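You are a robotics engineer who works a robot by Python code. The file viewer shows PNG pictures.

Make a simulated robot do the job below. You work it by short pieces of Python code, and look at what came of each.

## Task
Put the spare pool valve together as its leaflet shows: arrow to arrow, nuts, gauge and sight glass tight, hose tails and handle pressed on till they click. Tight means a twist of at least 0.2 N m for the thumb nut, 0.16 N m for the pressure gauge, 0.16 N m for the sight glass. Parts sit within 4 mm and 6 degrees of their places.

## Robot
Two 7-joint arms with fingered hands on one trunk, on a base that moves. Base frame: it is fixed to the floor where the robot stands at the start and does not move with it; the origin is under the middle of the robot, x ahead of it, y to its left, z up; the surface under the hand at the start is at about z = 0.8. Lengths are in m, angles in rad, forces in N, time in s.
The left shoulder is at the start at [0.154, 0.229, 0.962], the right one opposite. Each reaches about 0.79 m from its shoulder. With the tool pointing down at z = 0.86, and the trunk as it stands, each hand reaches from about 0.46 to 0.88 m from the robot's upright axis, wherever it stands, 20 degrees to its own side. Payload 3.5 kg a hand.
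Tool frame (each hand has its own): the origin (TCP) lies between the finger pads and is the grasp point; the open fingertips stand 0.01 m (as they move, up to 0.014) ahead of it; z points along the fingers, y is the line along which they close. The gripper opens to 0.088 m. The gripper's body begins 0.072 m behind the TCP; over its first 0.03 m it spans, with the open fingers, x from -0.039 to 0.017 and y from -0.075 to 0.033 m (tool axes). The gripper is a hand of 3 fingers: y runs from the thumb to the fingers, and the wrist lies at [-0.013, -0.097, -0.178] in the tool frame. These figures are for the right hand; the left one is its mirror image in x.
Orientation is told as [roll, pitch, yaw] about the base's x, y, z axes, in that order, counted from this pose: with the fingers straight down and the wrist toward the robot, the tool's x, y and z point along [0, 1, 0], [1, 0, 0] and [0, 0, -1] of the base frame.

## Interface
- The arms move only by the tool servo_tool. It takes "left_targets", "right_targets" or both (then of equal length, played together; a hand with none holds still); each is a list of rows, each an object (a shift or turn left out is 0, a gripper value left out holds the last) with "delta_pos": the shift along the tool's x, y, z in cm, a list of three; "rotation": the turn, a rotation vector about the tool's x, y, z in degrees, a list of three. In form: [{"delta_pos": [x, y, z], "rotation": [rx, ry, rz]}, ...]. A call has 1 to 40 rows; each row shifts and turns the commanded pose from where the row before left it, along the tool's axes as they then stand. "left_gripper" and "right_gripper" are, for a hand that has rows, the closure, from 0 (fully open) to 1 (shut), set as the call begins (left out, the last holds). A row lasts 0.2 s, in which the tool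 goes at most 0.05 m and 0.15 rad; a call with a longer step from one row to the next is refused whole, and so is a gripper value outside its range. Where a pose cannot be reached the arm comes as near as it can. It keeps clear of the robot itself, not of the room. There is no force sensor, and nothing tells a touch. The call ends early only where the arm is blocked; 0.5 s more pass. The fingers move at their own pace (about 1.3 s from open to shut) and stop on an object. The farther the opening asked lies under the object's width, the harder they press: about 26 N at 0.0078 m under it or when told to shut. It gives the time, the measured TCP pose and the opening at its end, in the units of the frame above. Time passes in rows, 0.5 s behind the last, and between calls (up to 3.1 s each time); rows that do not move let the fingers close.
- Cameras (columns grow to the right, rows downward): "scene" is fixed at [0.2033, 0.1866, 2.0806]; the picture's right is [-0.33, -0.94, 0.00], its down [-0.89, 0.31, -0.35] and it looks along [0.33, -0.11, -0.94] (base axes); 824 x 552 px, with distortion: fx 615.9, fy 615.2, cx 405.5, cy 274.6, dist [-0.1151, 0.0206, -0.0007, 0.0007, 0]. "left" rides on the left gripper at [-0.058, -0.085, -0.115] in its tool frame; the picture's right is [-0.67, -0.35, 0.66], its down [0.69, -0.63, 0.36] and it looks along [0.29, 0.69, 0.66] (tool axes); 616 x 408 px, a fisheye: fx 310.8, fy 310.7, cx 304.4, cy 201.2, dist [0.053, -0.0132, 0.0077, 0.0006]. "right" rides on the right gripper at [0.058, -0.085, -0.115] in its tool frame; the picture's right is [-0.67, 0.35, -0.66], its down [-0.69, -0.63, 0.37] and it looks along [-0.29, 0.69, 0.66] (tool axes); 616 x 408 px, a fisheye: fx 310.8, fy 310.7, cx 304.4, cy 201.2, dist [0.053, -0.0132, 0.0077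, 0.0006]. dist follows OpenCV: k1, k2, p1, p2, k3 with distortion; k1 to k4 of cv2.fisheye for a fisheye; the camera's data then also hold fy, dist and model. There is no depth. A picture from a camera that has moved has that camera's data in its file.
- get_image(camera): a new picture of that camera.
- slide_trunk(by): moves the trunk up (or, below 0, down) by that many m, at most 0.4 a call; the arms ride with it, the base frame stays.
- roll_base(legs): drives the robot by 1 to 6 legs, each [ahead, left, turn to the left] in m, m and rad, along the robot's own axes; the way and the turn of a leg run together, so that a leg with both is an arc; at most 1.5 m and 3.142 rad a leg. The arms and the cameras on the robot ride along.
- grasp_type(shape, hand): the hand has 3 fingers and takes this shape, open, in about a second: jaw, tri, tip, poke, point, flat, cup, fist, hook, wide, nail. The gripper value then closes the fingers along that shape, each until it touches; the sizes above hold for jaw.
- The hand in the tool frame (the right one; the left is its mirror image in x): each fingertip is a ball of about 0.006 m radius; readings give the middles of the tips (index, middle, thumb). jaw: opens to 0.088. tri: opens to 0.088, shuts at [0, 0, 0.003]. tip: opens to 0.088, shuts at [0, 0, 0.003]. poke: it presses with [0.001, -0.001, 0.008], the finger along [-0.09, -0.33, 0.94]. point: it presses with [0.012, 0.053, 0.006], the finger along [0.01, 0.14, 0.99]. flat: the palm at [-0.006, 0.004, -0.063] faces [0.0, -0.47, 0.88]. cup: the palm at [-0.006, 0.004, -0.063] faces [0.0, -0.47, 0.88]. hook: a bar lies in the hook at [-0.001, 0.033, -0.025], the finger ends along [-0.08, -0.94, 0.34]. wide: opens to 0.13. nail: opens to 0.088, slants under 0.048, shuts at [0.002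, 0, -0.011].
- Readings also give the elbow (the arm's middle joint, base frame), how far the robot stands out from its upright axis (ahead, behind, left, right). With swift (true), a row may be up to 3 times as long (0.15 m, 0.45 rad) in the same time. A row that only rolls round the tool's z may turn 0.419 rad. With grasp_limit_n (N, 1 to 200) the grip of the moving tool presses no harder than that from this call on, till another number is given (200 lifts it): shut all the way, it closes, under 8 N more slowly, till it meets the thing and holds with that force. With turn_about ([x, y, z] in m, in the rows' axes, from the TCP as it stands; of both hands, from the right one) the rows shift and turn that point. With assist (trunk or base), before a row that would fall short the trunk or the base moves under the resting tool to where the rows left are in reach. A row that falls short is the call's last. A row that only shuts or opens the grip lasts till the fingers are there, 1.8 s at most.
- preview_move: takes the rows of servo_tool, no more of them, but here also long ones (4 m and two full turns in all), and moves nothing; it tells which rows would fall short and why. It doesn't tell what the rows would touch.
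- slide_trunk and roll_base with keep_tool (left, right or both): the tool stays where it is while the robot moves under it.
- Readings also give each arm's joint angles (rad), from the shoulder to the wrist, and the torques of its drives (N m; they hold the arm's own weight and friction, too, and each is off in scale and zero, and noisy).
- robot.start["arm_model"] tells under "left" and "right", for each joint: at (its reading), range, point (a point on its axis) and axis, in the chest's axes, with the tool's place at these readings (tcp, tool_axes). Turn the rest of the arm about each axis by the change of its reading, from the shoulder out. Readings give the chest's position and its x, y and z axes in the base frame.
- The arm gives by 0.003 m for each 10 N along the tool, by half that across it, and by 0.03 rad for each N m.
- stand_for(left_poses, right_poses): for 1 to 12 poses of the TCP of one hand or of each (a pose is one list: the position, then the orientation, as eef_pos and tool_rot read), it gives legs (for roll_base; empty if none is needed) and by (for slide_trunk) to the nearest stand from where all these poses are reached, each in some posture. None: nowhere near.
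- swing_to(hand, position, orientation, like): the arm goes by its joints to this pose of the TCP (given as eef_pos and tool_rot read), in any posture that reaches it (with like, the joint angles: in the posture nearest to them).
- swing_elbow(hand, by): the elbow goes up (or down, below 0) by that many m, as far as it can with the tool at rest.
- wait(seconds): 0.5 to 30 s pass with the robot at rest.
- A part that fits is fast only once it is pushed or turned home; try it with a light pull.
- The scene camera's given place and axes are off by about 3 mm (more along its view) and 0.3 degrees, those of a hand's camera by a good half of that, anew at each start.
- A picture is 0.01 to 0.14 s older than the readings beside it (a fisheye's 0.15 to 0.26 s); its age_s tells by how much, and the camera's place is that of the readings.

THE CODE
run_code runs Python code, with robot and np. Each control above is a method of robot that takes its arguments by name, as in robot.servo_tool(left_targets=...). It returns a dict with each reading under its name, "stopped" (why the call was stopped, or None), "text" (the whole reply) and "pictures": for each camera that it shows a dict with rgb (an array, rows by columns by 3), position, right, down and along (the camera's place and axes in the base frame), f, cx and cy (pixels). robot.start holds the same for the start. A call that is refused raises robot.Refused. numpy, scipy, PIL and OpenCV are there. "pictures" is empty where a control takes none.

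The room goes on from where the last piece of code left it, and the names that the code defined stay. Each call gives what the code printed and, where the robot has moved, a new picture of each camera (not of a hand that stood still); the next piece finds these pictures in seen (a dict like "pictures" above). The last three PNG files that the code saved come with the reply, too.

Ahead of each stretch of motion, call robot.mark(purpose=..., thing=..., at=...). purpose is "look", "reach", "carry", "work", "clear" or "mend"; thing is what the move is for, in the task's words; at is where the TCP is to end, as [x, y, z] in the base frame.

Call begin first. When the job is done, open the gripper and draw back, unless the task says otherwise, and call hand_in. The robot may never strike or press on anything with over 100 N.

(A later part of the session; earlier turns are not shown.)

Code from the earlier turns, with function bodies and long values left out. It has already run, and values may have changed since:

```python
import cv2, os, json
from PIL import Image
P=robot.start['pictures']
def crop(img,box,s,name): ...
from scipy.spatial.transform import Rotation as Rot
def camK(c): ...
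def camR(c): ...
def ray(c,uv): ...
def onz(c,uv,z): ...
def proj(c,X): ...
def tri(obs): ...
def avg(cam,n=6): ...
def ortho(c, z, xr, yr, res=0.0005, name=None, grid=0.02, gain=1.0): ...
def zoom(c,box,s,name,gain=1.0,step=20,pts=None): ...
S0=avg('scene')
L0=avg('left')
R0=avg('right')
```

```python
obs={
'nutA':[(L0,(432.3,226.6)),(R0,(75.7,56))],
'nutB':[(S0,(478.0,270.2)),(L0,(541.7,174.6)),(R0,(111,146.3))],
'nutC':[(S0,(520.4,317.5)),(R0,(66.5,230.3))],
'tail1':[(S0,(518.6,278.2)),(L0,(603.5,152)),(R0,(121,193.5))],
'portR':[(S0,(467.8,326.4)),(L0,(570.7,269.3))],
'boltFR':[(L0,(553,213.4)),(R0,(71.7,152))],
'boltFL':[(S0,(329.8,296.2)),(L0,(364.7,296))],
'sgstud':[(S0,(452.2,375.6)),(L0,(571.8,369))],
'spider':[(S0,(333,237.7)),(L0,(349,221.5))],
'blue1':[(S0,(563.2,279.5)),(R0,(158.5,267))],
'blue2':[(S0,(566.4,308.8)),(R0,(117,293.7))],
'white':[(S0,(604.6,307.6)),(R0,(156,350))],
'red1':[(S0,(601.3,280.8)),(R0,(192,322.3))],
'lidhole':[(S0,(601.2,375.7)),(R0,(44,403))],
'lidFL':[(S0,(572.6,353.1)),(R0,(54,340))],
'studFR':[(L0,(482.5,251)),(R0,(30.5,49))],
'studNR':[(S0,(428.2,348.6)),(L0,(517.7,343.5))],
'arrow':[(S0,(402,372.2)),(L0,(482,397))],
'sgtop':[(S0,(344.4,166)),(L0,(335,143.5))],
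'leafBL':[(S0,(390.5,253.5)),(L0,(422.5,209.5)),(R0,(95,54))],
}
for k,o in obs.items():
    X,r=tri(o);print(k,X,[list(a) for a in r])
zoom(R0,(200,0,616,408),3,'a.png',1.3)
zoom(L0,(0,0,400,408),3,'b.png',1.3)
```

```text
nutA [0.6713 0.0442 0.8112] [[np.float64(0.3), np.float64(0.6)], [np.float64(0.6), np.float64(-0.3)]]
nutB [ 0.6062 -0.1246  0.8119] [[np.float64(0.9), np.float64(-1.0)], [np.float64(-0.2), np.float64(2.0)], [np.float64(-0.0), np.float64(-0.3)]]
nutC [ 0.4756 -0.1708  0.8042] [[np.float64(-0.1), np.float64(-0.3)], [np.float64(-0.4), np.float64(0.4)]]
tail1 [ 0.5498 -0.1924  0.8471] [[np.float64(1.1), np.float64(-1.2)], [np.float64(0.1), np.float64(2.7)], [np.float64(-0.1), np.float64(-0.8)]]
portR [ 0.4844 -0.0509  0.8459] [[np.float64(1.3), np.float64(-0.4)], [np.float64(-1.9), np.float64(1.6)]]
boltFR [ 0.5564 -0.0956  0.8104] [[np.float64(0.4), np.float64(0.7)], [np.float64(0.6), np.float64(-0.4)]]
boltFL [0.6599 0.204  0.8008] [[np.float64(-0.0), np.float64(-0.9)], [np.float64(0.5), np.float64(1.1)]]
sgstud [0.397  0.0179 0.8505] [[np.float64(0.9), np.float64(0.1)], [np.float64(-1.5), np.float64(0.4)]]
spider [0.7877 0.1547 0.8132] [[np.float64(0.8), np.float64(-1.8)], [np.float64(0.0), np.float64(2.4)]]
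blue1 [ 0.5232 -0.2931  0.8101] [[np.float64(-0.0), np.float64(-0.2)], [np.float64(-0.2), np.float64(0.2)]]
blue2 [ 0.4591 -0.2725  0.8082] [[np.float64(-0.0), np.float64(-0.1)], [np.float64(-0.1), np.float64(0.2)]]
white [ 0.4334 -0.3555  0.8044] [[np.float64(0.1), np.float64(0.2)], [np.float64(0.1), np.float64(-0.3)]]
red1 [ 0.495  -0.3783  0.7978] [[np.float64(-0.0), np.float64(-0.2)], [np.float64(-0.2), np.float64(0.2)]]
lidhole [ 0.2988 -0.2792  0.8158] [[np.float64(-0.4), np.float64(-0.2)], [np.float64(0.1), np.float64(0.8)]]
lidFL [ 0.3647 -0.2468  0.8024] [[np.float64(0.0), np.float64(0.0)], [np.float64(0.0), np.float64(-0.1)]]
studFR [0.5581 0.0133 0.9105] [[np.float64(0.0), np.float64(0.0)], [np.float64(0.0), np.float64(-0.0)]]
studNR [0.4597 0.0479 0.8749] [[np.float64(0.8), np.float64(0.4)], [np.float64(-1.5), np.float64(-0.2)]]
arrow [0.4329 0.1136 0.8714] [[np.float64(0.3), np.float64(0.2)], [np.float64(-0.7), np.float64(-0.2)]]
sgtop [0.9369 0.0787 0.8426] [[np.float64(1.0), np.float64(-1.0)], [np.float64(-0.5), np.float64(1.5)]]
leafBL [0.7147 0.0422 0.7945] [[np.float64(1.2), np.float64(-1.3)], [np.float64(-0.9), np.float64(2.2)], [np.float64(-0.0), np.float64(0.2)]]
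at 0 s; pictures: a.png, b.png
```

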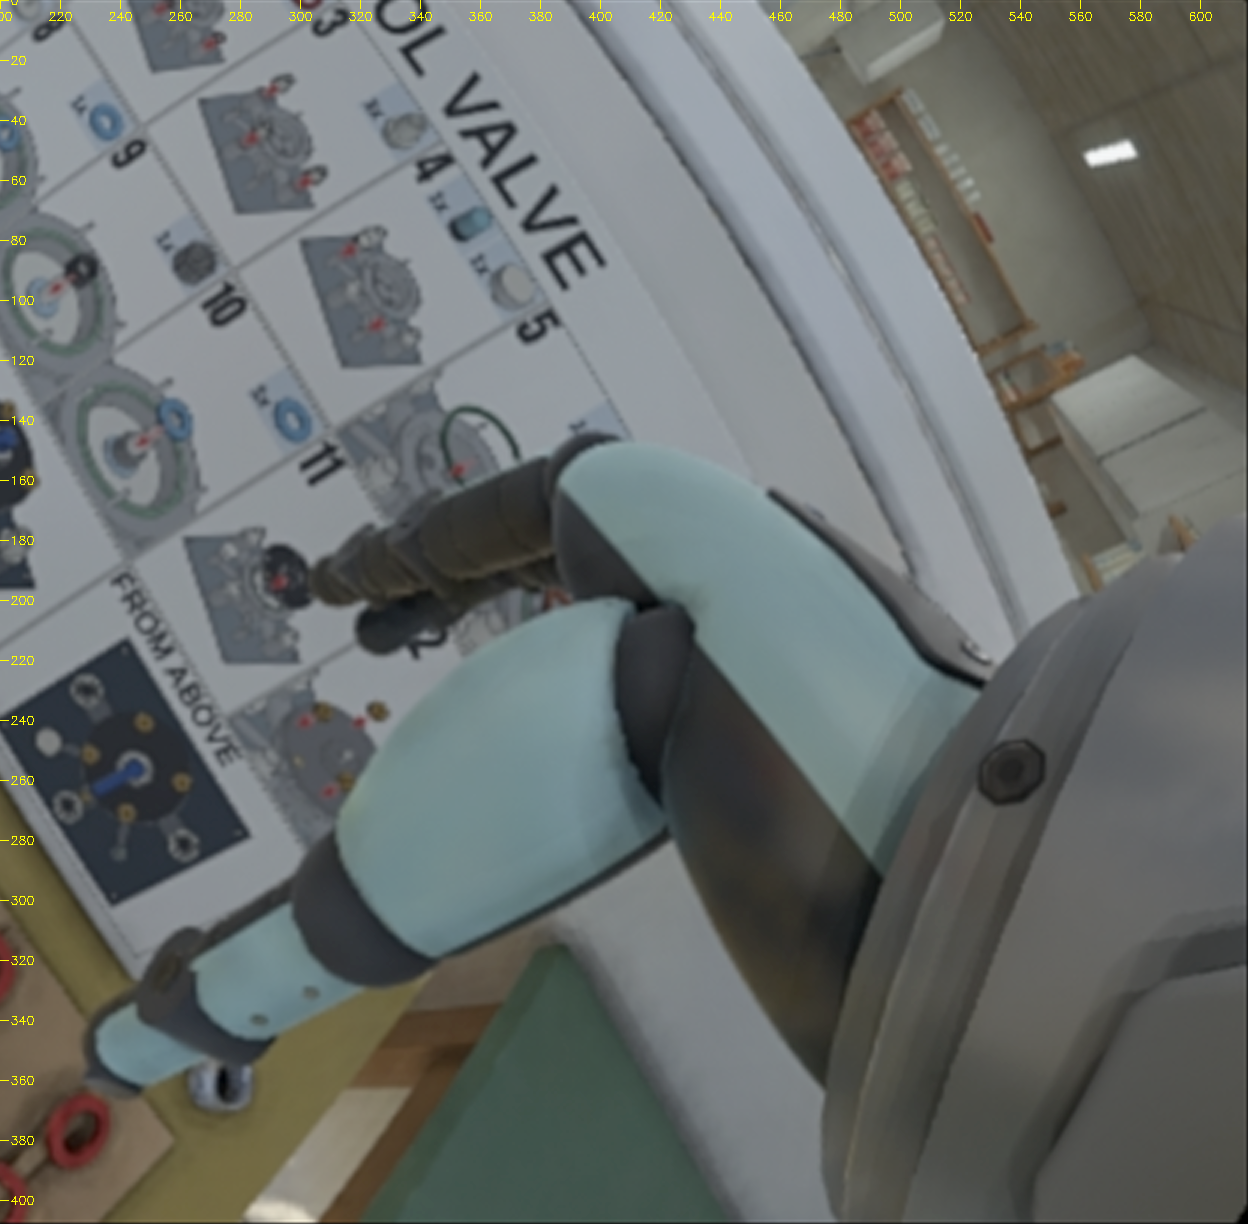

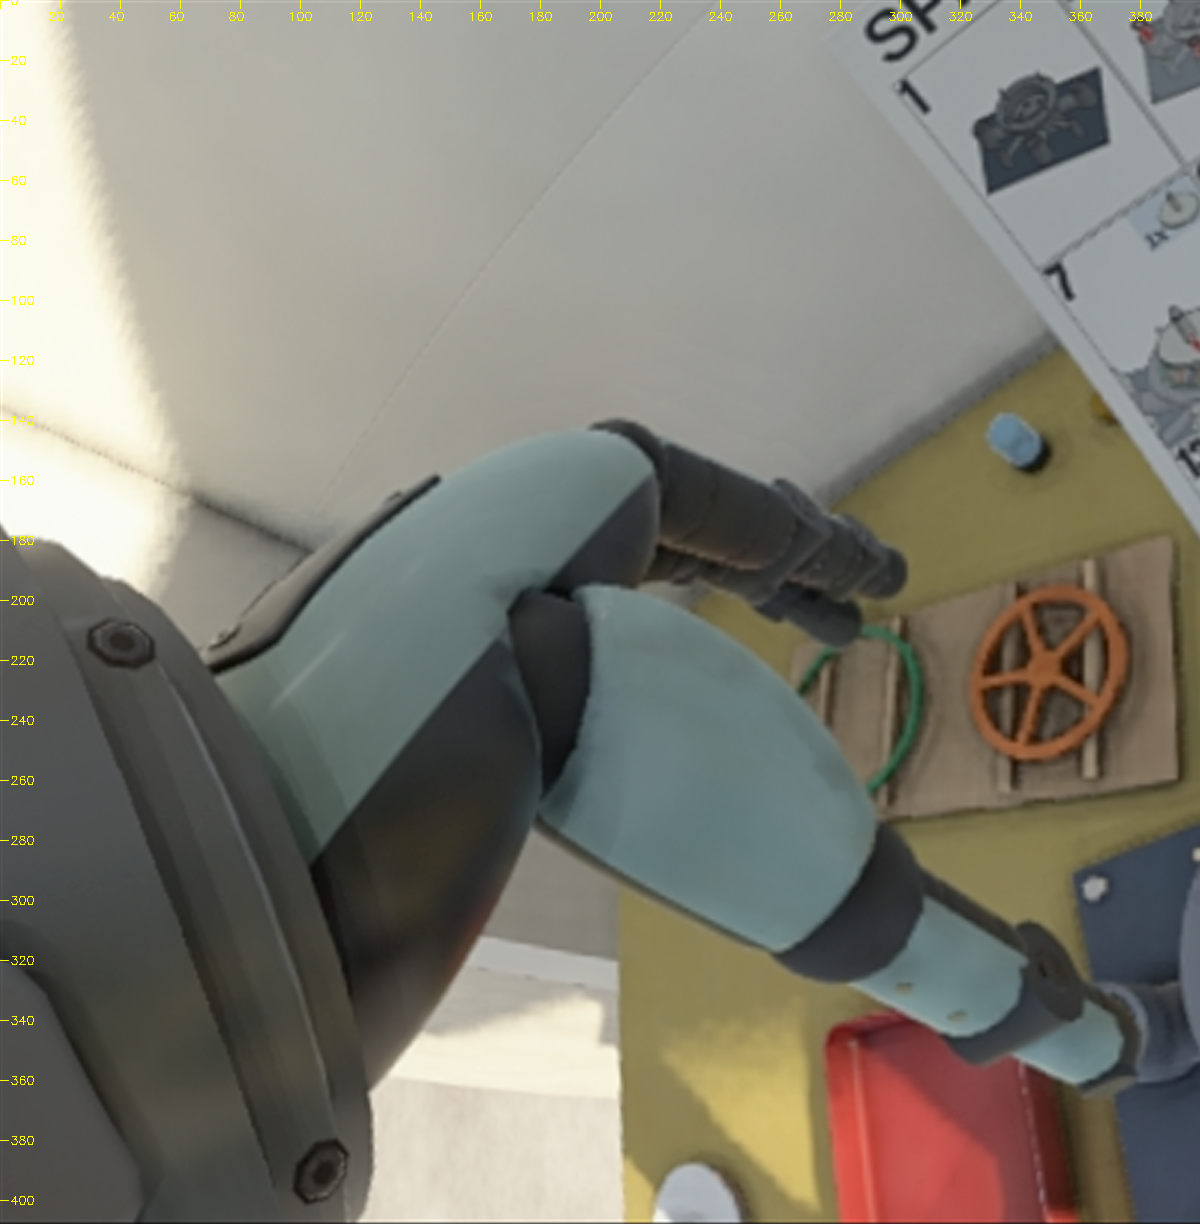

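```python
AM=robot.start['arm_model']
R_0=np.array([[0,1,0],[1,0,0],[0,0,-1.]]).T
def rpy2R(r): return Rot.from_euler('xyz',r).as_matrix()@R_0
def R2rpy(R): return Rot.from_matrix(R@R_0.T).as_euler('xyz')
def rotm(a,t):
    a=np.asarray(a,float);K=np.array([[0,-a[2],a[1]],[a[2],0,-a[0]],[-a[1],a[0],0]])
    return np.eye(3)+np.sin(t)*K+(1-np.cos(t))*K@K
AMn={h:{k:np.array(v,float) for k,v in AM[h].items()} for h in AM}
for h in AMn:
    AMn[h]['axis']/=np.linalg.norm(AMn[h]['axis'],axis=1,keepdims=True)
def fk(h,q,ch):
    m=AMn[h];R=np.array(ch[1]);p=np.array(ch[0],float)
    pts=[];ax=[]
    for i in range(7):
        pt=R@m['point'][i]+p;a=R@m['axis'][i];pts.append(pt);ax.append(a)
        Q=rotm(a,q[i]-m['at'][i]);R=Q@R;p=Q@(p-pt)+pt
    return R@m['tcp']+p,R@m['tool_axes'].T,np.array(pts),np.array(ax)
def chest(r): return (np.array(r['chest position']),np.array(r['chest axes']).T)
def ik(h,p,R,q0,ch,it=60,marg=0.03):
    q=np.array(q0,float);lo,hi=AMn[h]['range'].T;lo=lo+marg;hi=hi-marg
    for k in range(it):
        pp,RR,pts,ax=fk(h,q,ch)
        e=np.r_[p-pp,0.25*Rot.from_matrix(R@RR.T).as_rotvec()]
        if np.linalg.norm(e)<2e-4:break
        J=np.vstack([np.cross(ax,pp-pts).T,0.25*ax.T])
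        w=np.ones(7)
        for _ in range(3):
            Jw=J*w;dq=w*(Jw.T@np.linalg.solve(Jw@Jw.T+1e-4*np.eye(6),e))
            s=min(1,0.4/max(1e-9,np.abs(dq).max()));dq*=s
            bad=((q+dq>hi)&(q>=hi-1e-6))|((q+dq<lo)&(q<=lo+1e-6))
            if not (bad&(w>0)).any():break
            w[bad]=0
        q=np.clip(q+dq,lo,hi)
    return q,np.linalg.norm(e)
st=robot.start
for h in['left','right']:
    p,R,pts,ax=fk(h,st[h+'_joint angles'],chest(st));print(p,R2rpy(R));print(pts)
def todeg(x):return np.degrees(x)
# leaflet plane
for k,o in {'V':[(S0,(519,111.5)),(R0,(352,42))],'n5':[(S0,(570.5,122)),(R0,(378.5,109))],'n3':[(S0,(484.8,121)),(R0,(308,6.5))],'n1':[(S0,(397.5,120.5)),(L0,(304.5,32))]}.items():
    print(k,tri(o))
print(robot.preview_move(right_targets=[{'delta_pos':[0,3,28]}])['text'])
print(robot.stand_for(right_poses=[[0.495,-0.378,0.82,0,0,0],[0.484,-0.051,0.85,0,0,0],[0.405,0.124,0.85,0,0,0],[0.574,0.207,0.85,0,0,0]]))
```

```text
[0.5295 0.0776 1.1473] [-0.0006 -0.0038  0.0011]
[[0.1319 0.1726 0.933 ]
 [0.1541 0.2287 0.963 ]
 [0.2112 0.2643 1.0233]
 [0.3491 0.3212 1.1749]
 [0.3876 0.257  1.235 ]
 [0.4319 0.0904 1.3247]
 [0.4652 0.0903 1.2809]]
[ 0.4593 -0.312   1.1174] [-0.0008 -0.0031 -0.0005]
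[[ 0.1319 -0.1735  0.9329]
 [ 0.1582 -0.2309  0.9564]
 [ 0.1868 -0.3113  0.9859]
 [ 0.2647 -0.4864  1.0785]
 [ 0.3037 -0.4494  1.1579]
 [ 0.3619 -0.3245  1.295 ]
 [ 0.3952 -0.3246  1.2512]]
V (array([ 0.7959, -0.2548,  1.0926]), [array([ 2.3, -1.7]), array([-3.8, -1.4])])
n5 (array([ 0.7471, -0.3425,  1.0805]), [array([ 0.9, -0.5]), array([-1.4, -0.7])])
n3 (array([ 0.8019, -0.1832,  1.0806]), [array([ 0.2, -0.2]), array([-0.4, -0.1])])
n1 (array([ 0.8516, -0.0245,  1.0896]), [array([ 1.1, -0.4]), array([-1. ,  1.4])])
every row is in reach
right fingertips at the last pose, as now bent (base frame): [[0.542, -0.306, 0.832], [0.543, -0.32, 0.831], [0.443, -0.311, 0.833]]
{'stopped': None, 'text': 'legs: [[0.0, 0.0, 0.262]]\nby: 0.0', 'legs': [[0.0, 0.0, 0.262]], 'by': 0.0, 'pictures': {}}
at 0 s; pictures: scene
```

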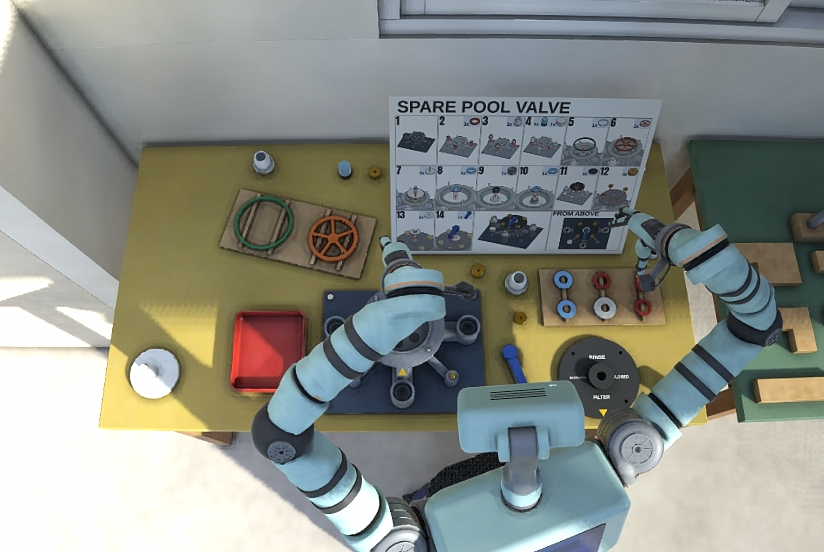

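```python
import time
def chest_at(dz,pitch=0.4322,x=0.1):
    return (np.array([x,0,0.9459+dz]),Rot.from_euler('y',pitch).as_matrix())
def yawrange(h,p,ch,q0=None,step=10):
    q0=np.array(st[h+'_joint angles']) if q0 is None else q0
    best=None
    for y0 in [0,30,-30,60,-60,90,-90]:
        q,e=ik(h,p,rpy2R([0,0,np.radians(y0)]),q0,ch,100)
        if e<1e-3: best=(y0,q);break
    if best is None:return None
    out=[]
    for sg in(-1,1):
        y,q=best
        while abs(y)<270:
            q2,e=ik(h,p,rpy2R([0,0,np.radians(y+sg*step)]),q,ch,30)
            if e>1e-3 or np.abs(q2-q).max()>0.8:break
            y+=sg*step;q=q2
        out.append(y)
    return tuple(out)
t0=time.time()
for dz,pit in[(0,0.4322),(0.15,0.4322)]:
    print('dz',dz)
    for x in[0.9,0.8,0.7,0.6,0.5,0.4,0.3]:
        print(x,['%s'%(str(yawrange('right',np.array([x,y,0.86]),chest_at(dz,pit),step=15))).ljust(12) for y in[0.2,0.1,0,-0.15,-0.3,-0.45,-0.6]])
print(time.time()-t0)
```

```text
dz 0
0.9 ['None        ', 'None        ', 'None        ', 'None        ', 'None        ', 'None        ', 'None        ']
0.8 ['None        ', 'None        ', 'None        ', '(-45, 45)   ', '(-60, 30)   ', '(-30, -15)  ', 'None        ']
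0.7 ['None        ', '(-30, 75)   ', '(-60, 90)   ', '(-90, 105)  ', '(-105, 90)  ', '(-105, 45)  ', '(-75, -15)  ']
0.6 ['(-30, 90)   ', '(-60, 135)  ', '(-75, 135)  ', '(-90, 120)  ', '(-90, 90)   ', '(-90, 75)   ', '(-135, 30)  ']
0.5 ['(-45, 150)  ', '(-45, 150)  ', '(-60, 135)  ', '(-60, 120)  ', '(-45, 90)   ', '(-75, 60)   ', '(-105, 30)  ']
0.4 ['(-30, 165)  ', '(-30, 150)  ', '(-15, 150)  ', '(75, 120)   ', '(45, 90)    ', '(30, 60)    ', '(-120, 45)  ']
0.3 ['(0, 180)    ', '(0, 165)    ', 'None        ', 'None        ', 'None        ', 'None        ', 'None        ']
dz 0.15
0.9 ['None        ', 'None        ', 'None        ', 'None        ', 'None        ', 'None        ', 'None        ']
0.8 ['None        ', 'None        ', '(0, 15)     ', '(-45, 45)   ', '(-60, 30)   ', '(-45, -15)  ', 'None        ']
0.7 ['None        ', '(-30, 75)   ', '(-60, 90)   ', '(-90, 105)  ', '(-105, 90)  ', '(-105, 45)  ', '(-75, 0)    ']
0.6 ['(-30, 105)  ', '(-75, 135)  ', '(-75, 165)  ', '(-45, 150)  ', '(-60, 135)  ', '(-90, 120)  ', '(-135, 45)  ']
0.5 ['(-45, 150)  ', '(-60, 180)  ', '(-15, 180)  ', '(-15, 165)  ', '(-45, 135)  ', '(-75, 60)   ', '(-135, 15)  ']
0.4 ['(-45, 195)  ', '(-30, 195)  ', '(15, 270)   ', '(60, 60)    ', '(45, 255)   ', '(-75, 0)    ', '(-120, 45)  ']
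0.3 ['(-15, 240)  ', '(30, 225)   ', 'None        ', 'None        ', 'None        ', '(60, 225)   ', '(-165, 270) ']
18.21792507171631
at 0 s; pictures: none, as the robot has not moved
```

```python
a=onz(S0,(324,290.7),0.803);b=onz(S0,(479,289.5),0.803);print(a,b,np.degrees(np.arctan2(*(a-b)[[1,0]]))-90)
a=onz(S0,(330,413),0.803);b=onz(S0,(457,412.4),0.803);print(a,b,np.degrees(np.arctan2(*(a-b)[[1,0]]))-90)
a=onz(S0,(100,427.5),0.795);b=onz(S0,(706.5,422.5),0.795);print(a,b,np.degrees(np.arctan2(*(a-b)[[1,0]]))-90)
pr=onz(S0,(467.8,326.4),0.85);pl=onz(S0,(335,326.8),0.85);pf=onz(S0,(402.3,392),0.85);print(pr,pl,pf,(pr+pl)/2)
print('tail3?',onz(S0,(670,385),0.8),'spring',onz(S0,(653,254),0.81))
for p in [[1.035,0.26,0.83,0,0,-0.3],[0.94,0.08,0.82,0,0,-0.3]]:
    print(robot.stand_for(left_poses=[p])['text'])
for p in [[0.3,-0.285,0.82,0,0,-0.33]]:
    print(robot.stand_for(right_poses=[p])['text'])
print(robot.preview_move(right_targets=[{'delta_pos':[0,-12,28]}])['text'])
print(robot.preview_move(left_targets=[{'delta_pos':[15,35,28]}])['text'])
```

```text
[0.6735 0.2129 0.803 ] [ 0.5645 -0.1096  0.803 ] -18.661998097715383
[0.4142 0.2779 0.803 ] [0.33   0.0306 0.803 ] -18.78885746216855
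[0.539  0.7527 0.795 ] [ 0.1301 -0.46    0.795 ] -18.632936283626933
[ 0.4836 -0.0472  0.85  ] [0.5728 0.2129 0.85  ] [0.3994 0.1253 0.85  ] [0.5282 0.0829 0.85  ]
tail3? [ 0.2298 -0.4183  0.8   ] spring [ 0.5109 -0.5145  0.81  ]
legs: [[0.3, 0.3, 0.0], [0.0, 0.0, -0.524]]
by: 0.1
legs: [[0.225, 0.075, 0.0], [0.0, 0.0, -0.524]]
by: 0.1
legs: []
by: 0.2
right hand would fall short: row 1 (row 1: joint 4 at its end (1 is at the shoulder); short by 0.117 m and 0.0 rad; the last pose is in reach with the trunk moved by 0.15 m; with assist the robot looks for a place from which the rows are in reach)
right fingertips at the last pose, as now bent (base frame): [[0.392, -0.306, 0.832], [0.393, -0.32, 0.831], [0.293, -0.311, 0.833]]
left hand would fall short: row 1 (row 1: the arm is stretched; short by 0.07 m and 0.0 rad; no clear posture reaches the last pose from here; it does with the base 0.1 m ahead and 0.0 to the left; with assist the robot looks for a place from which the rows are in reach)
left fingertips at the last pose, as now bent (base frame): [[0.932, 0.223, 0.861], [0.933, 0.237, 0.86], [0.833, 0.228, 0.862]]
at 0 s; pictures: scene
```

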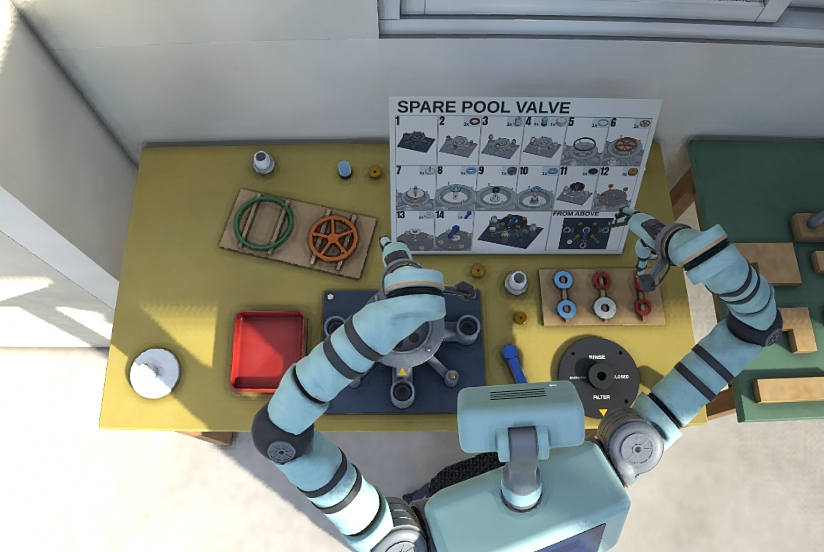

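```python
TH=np.radians(-18.7); VC=np.array([0.5285,0.081])
Uv=np.array([np.cos(TH),np.sin(TH)]);Vv=np.array([-np.sin(TH),np.cos(TH)])
def T(u,v,z=0.): return np.r_[VC+u*Uv+v*Vv,z]
def toT(p): p=np.asarray(p); return np.r_[(p[:2]-VC)@Uv,(p[:2]-VC)@Vv,p[2:3]]
def RY(yawdeg,pitch=0,roll=0):   # yaw relative to the table
    return rpy2R([np.radians(roll),np.radians(pitch),np.radians(yawdeg)+TH])
LAST=dict(st);CMD={}
def meas(h,r=None):
    r=r or LAST; return np.array(r[h+'_eef_pos']),rpy2R(r[h+'_tool_rot'])
def sync(hs=('left','right')):
    for h in hs: CMD[h]=meas(h)
sync()
def upd(r):
    for k,v in r.items():
        if k!='pictures': LAST[k]=v
    return r
def rep(hs=('left','right'),r=None):
    r=r or LAST
    print('t',r['t'],'stopped',r['stopped'])
    for h in hs:
        p,R=meas(h,r);cp,cR=CMD[h]
        e=np.degrees(R2rpy(R));e[2]-=np.degrees(TH)
        print(h,'p',p,'T',toT(p)[:2],'rpyT',e.round(1),'dev mm',((p-cp)*1e3).round(1),'deg',np.degrees(Rot.from_matrix(R@cR.T).as_rotvec()).round(2),'w',r[h+'_grip_width'])
        print('   q',np.array(r[h+'_joint angles']),'elb',r[h+'_elbow'],'tau',r[h+'_joint torques'])
def dense(start,wps,blend=0.04):
    P=[np.array(start[0],float)]+[np.array(w[0],float) for w in wps]
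    Rs=[start[1]]
    for w in wps: Rs.append(Rs[-1] if w[1] is None else w[1])
    segs=[]
    for i in range(len(P)-1):
        rv=Rot.from_matrix(Rs[i+1]@Rs[i].T).as_rotvec()
        segs.append((P[i],P[i+1]-P[i],Rs[i],rv,max(np.linalg.norm(P[i+1]-P[i]),np.linalg.norm(rv)/3,1e-6)))
    def at(i,s): a,d,R,rv,L=segs[i]; return a+d*s,Rot.from_rotvec(rv*s).as_matrix()@R
    out=[];n=len(segs)
    b=[0]+[min(blend,0.49*segs[i][4] if i>0 else 0.7*segs[i][4],0.49*segs[i+1][4] if i<n-2 else 0.7*segs[i+1][4]) for i in range(n-1)]+[0]
    for i in range(n):
        L=segs[i][4]
        for s in np.linspace(b[i]/L,1-b[i+1]/L,40): out.append(at(i,s))
        if i<n-1 and b[i+1]>0:
            p0,R0_=at(i,1-b[i+1]/L);p1,R1=P[i+1],Rs[i+1];p2,R2=at(i+1,b[i+1]/segs[i+1][4])
            r0=Rot.from_matrix(R0_@R1.T).as_rotvec();r2=Rot.from_matrix(R2@R1.T).as_rotvec()
            for s in np.linspace(0,1,30)[1:-1]:
                out.append(((1-s)**2*p0+2*s*(1-s)*p1+s*s*p2,Rot.from_rotvec((1-s)**2*r0+s*s*r2).as_matrix()@R1))
    return out
def timed(D,v=0.042,w=0.135,n=None,ramp=(2,3)):
    c=[0]
    for (p,R),(p2,R2) in zip(D[:-1],D[1:]):
        c.append(c[-1]+max(np.linalg.norm(p2-p)/v,Rot.from_matrix(R2@R.T).magnitude()/w,1e-9))
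    c=np.array(c);C=c[-1]
    def prof(n): 
        i=np.arange(n);return np.minimum(1,np.minimum((i+1)/(ramp[0]+1),(n-i)/(ramp[1]+1)))
    m=1
    while prof(m).sum()<C-1e-6:m+=1
    if n is not None:m=max(m,n)
    s=np.cumsum(prof(m));s=s/s[-1]*C;out=[]
    for x in s:
        j=min(max(np.searchsorted(c,x),1),len(c)-1);f=np.clip((x-c[j-1])/(c[j]-c[j-1]),0,1)
        (p,R),(p2,R2)=D[j-1],D[j]
        out.append((p+(p2-p)*f,Rot.from_rotvec(f*Rot.from_matrix(R2@R.T).as_rotvec()).as_matrix()@R))
    return out
def torows(start,poses):
    p,R=start;rows=[]
    for p2,R2 in poses:
        rows.append({'delta_pos':[round(float(x),4) for x in R.T@(p2-p)*100],'rotation':[round(float(x),4) for x in np.degrees(Rot.from_matrix(R.T@R2).as_rotvec())]})
        p,R=p2,R2
    return rows
def play(poses,grip=None,preview=False,quiet=False,**kw):
    n=max(len(v) for v in poses.values());r=None
    poses={h:v+[v[-1]]*(n-len(v)) for h,v in poses.items()}
    if preview:
        a={h+'_targets':torows(CMD[h],v[:40]) for h,v in poses.items()}
        r=robot.preview_move(**a);print(n,'rows:',r['text']);return r
    for i0 in range(0,n,40):
        a={h+'_targets':torows(CMD[h],v[i0:i0+40]) for h,v in poses.items()}
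        for h,g in (grip or {}).items(): a[h+'_gripper']=float(g)
        r=upd(robot.servo_tool(**a,**kw))
        for h,v in poses.items(): CMD[h]=v[i0:i0+40][-1]
        if r['stopped']: print('STOPPED:',r['stopped']);break
    if not quiet: rep(list(poses))
    return r
def go(left=None,right=None,lg=None,rg=None,v=0.042,w=0.135,blend=0.04,n=None,hold=0,ramp=(2,3),**kw):
    W={h:x for h,x in(('left',left),('right',right)) if x is not None}
    D={h:dense(CMD[h],x,blend) for h,x in W.items()}
    m=max([len(timed(d,v,w,n,ramp)) for d in D.values()])
    poses={h:timed(d,v,w,m,ramp) for h,d in D.items()}
    poses={h:p+[p[-1]]*hold for h,p in poses.items()}
    g={h:x for h,x in(('left',lg),('right',rg)) if x is not None}
    return play(poses,g,**kw)
def grip(h,g,**kw):
    r=play({h:[CMD[h]]},{h:g},**kw);print('tips',np.array(r[h+'_fingertips']).round(4).tolist());return r
def leg_to(u,v,hd):
    x,y,a=LAST['robot x, y, heading'];p=T(u,v)[:2];th=np.radians(hd)+TH-a
    d=np.array([[np.cos(a),np.sin(a)],[-np.sin(a),np.cos(a)]])@(p-[x,y])
    V=np.eye(2) if abs(th)<1e-6 else np.array([[np.sin(th)/th,-(1-np.cos(th))/th],[(1-np.cos(th))/th,np.sin(th)/th]])
    s=np.linalg.solve(V,d);return [float(s[0]),float(s[1]),float(th)]
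def mark(p,t,at): robot.mark(purpose=p,thing=t,at=[round(float(x),4) for x in at])
VIEWS={'S0':S0,'L0':L0,'R0':R0}
leg=leg_to(-0.58,-0.08,0);print(leg)
mark('reach','red sealing ring',[0.495,-0.378,0.82])
r=upd(robot.roll_base(legs=[leg]));print(r['text'])
r=upd(robot.slide_trunk(by=0.1,keep_tool='both'));print(r['text'])
sync()
```

```text
[-0.07653039906602861, 0.18439717738016434, -0.33137657012293964]
t: 2.2
left_eef_pos: [0.4886, 0.0915, 1.141]
left_tool_rot: [0.002, 0.002, -0.338]
left_grip_width: 0.0878
left_shape: jaw
left_fingertips: [[-0.0055, 0.0492, 0.0018], [0.0084, 0.0503, 0.0029], [-0.0008, -0.05, 0.0009]]
left_joint angles: [2.745, 0.986, -1.293, 1.457, 2.517, -2.265, 1.895]
left_joint torques: [10.6, 1.46, 3.17, -4.01, -0.21, 0.05, 0.26]
left_elbow: [0.3924, 0.3801, 1.1744]
right_eef_pos: [0.2929, -0.2537, 1.1103]
right_tool_rot: [0.001, 0.001, -0.336]
right_grip_width: 0.0875
right_shape: jaw
right_fingertips: [[0.0051, 0.0492, 0.0025], [-0.0091, 0.0492, 0.003], [-0.0002, -0.0507, 0.0004]]
right_joint angles: [2.339, 1.656, -0.798, 1.819, 2.796, -2.571, 1.81]
right_joint torques: [7.28, -0.82, 5.16, -1.7, -0.22, -0.14, 0.02]
right_elbow: [0.0453, -0.3491, 1.0771]
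trunk travel left (down, up): [-0.05, 0.405]
robot x, y, heading: [-0.043, 0.1977, -0.335]
stands out: [0.599, 0.263, 0.389, 0.557]
chest position: [0.0514, 0.1617, 0.9451]
chest axes: [[0.8572, -0.2992, -0.4192], [0.33, 0.944, 0.0011], [0.3954, -0.1393, 0.9079]]
t: 4.4
left_eef_pos: [0.4889, 0.091, 1.1406]
left_tool_rot: [0.002, 0.004, -0.338]
left_grip_width: 0.0878
left_shape: jaw
left_fingertips: [[-0.0055, 0.0492, 0.0018], [0.0084, 0.0503, 0.0029], [-0.0008, -0.05, 0.0009]]
left_joint angles: [2.257, 1.002, -1.267, 1.705, 2.157, -1.943, 1.841]
left_joint torques: [11.99, 3.61, 4.47, -3.76, -0.27, 0.02, 0.28]
left_elbow: [0.3886, 0.4139, 1.2414]
right_eef_pos: [0.2928, -0.2535, 1.1101]
right_tool_rot: [0.001, 0.003, -0.336]
right_grip_width: 0.0875
right_shape: jaw
right_fingertips: [[0.0051, 0.0492, 0.0025], [-0.0091, 0.0492, 0.003], [-0.0002, -0.0507, 0.0004]]
right_joint angles: [1.63, 1.754, -0.702, 2.066, 2.246, -1.85, 1.395]
right_joint torques: [7.86, 4.21, 7.78, -1.94, -0.24, -0.01, -0.01]
right_elbow: [-0.0345, -0.3488, 1.1705]
trunk travel left (down, up): [-0.15, 0.305]
robot x, y, heading: [-0.043, 0.1976, -0.335]
stands out: [0.599, 0.263, 0.408, 0.58]
chest position: [0.001, 0.1784, 1.0663]
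chest axes: [[0.9153, -0.3198, -0.2448], [0.33, 0.944, 0.0009], [0.2308, -0.0816, 0.9696]]
at 4 s; pictures: scene, right, left
```

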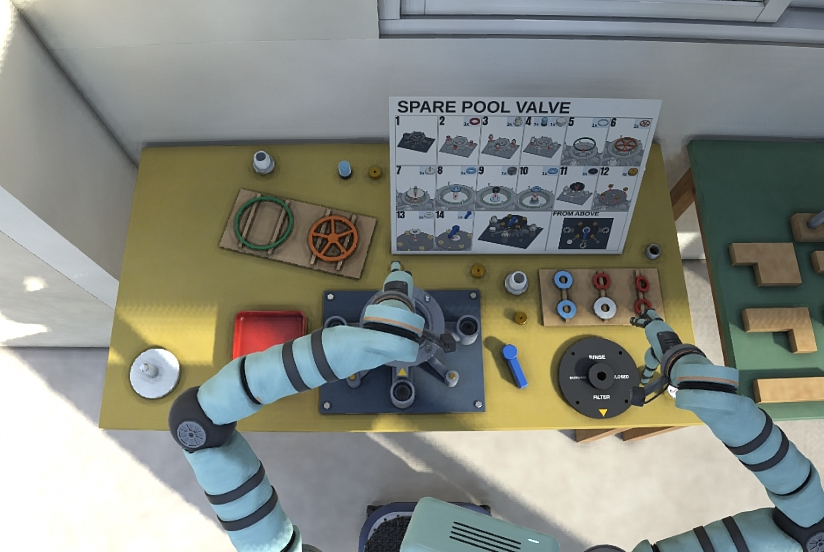

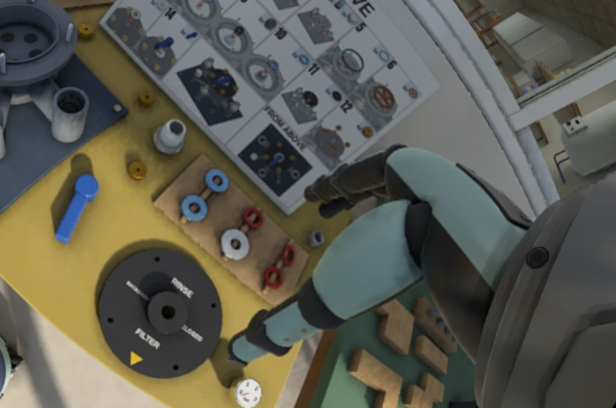

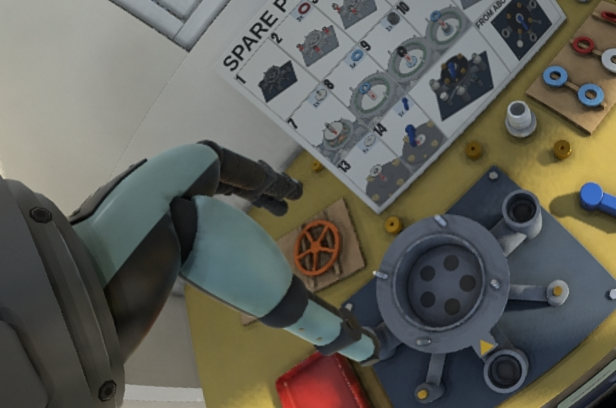

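```python
S1=avg('scene');L1=avg('left');R1=avg('right');VIEWS.update(S1=S1,L1=L1,R1=R1)
zoom(R1,(0,0,460,408),3.2,'a.png',1.3)
zoom(L1,(200,0,616,408),3.2,'b.png',1.3)
zoom(S1,(480,220,740,450),5,'c.png',1.3)
```

```text
at 4 s; pictures: a.png, b.png, c.png
```

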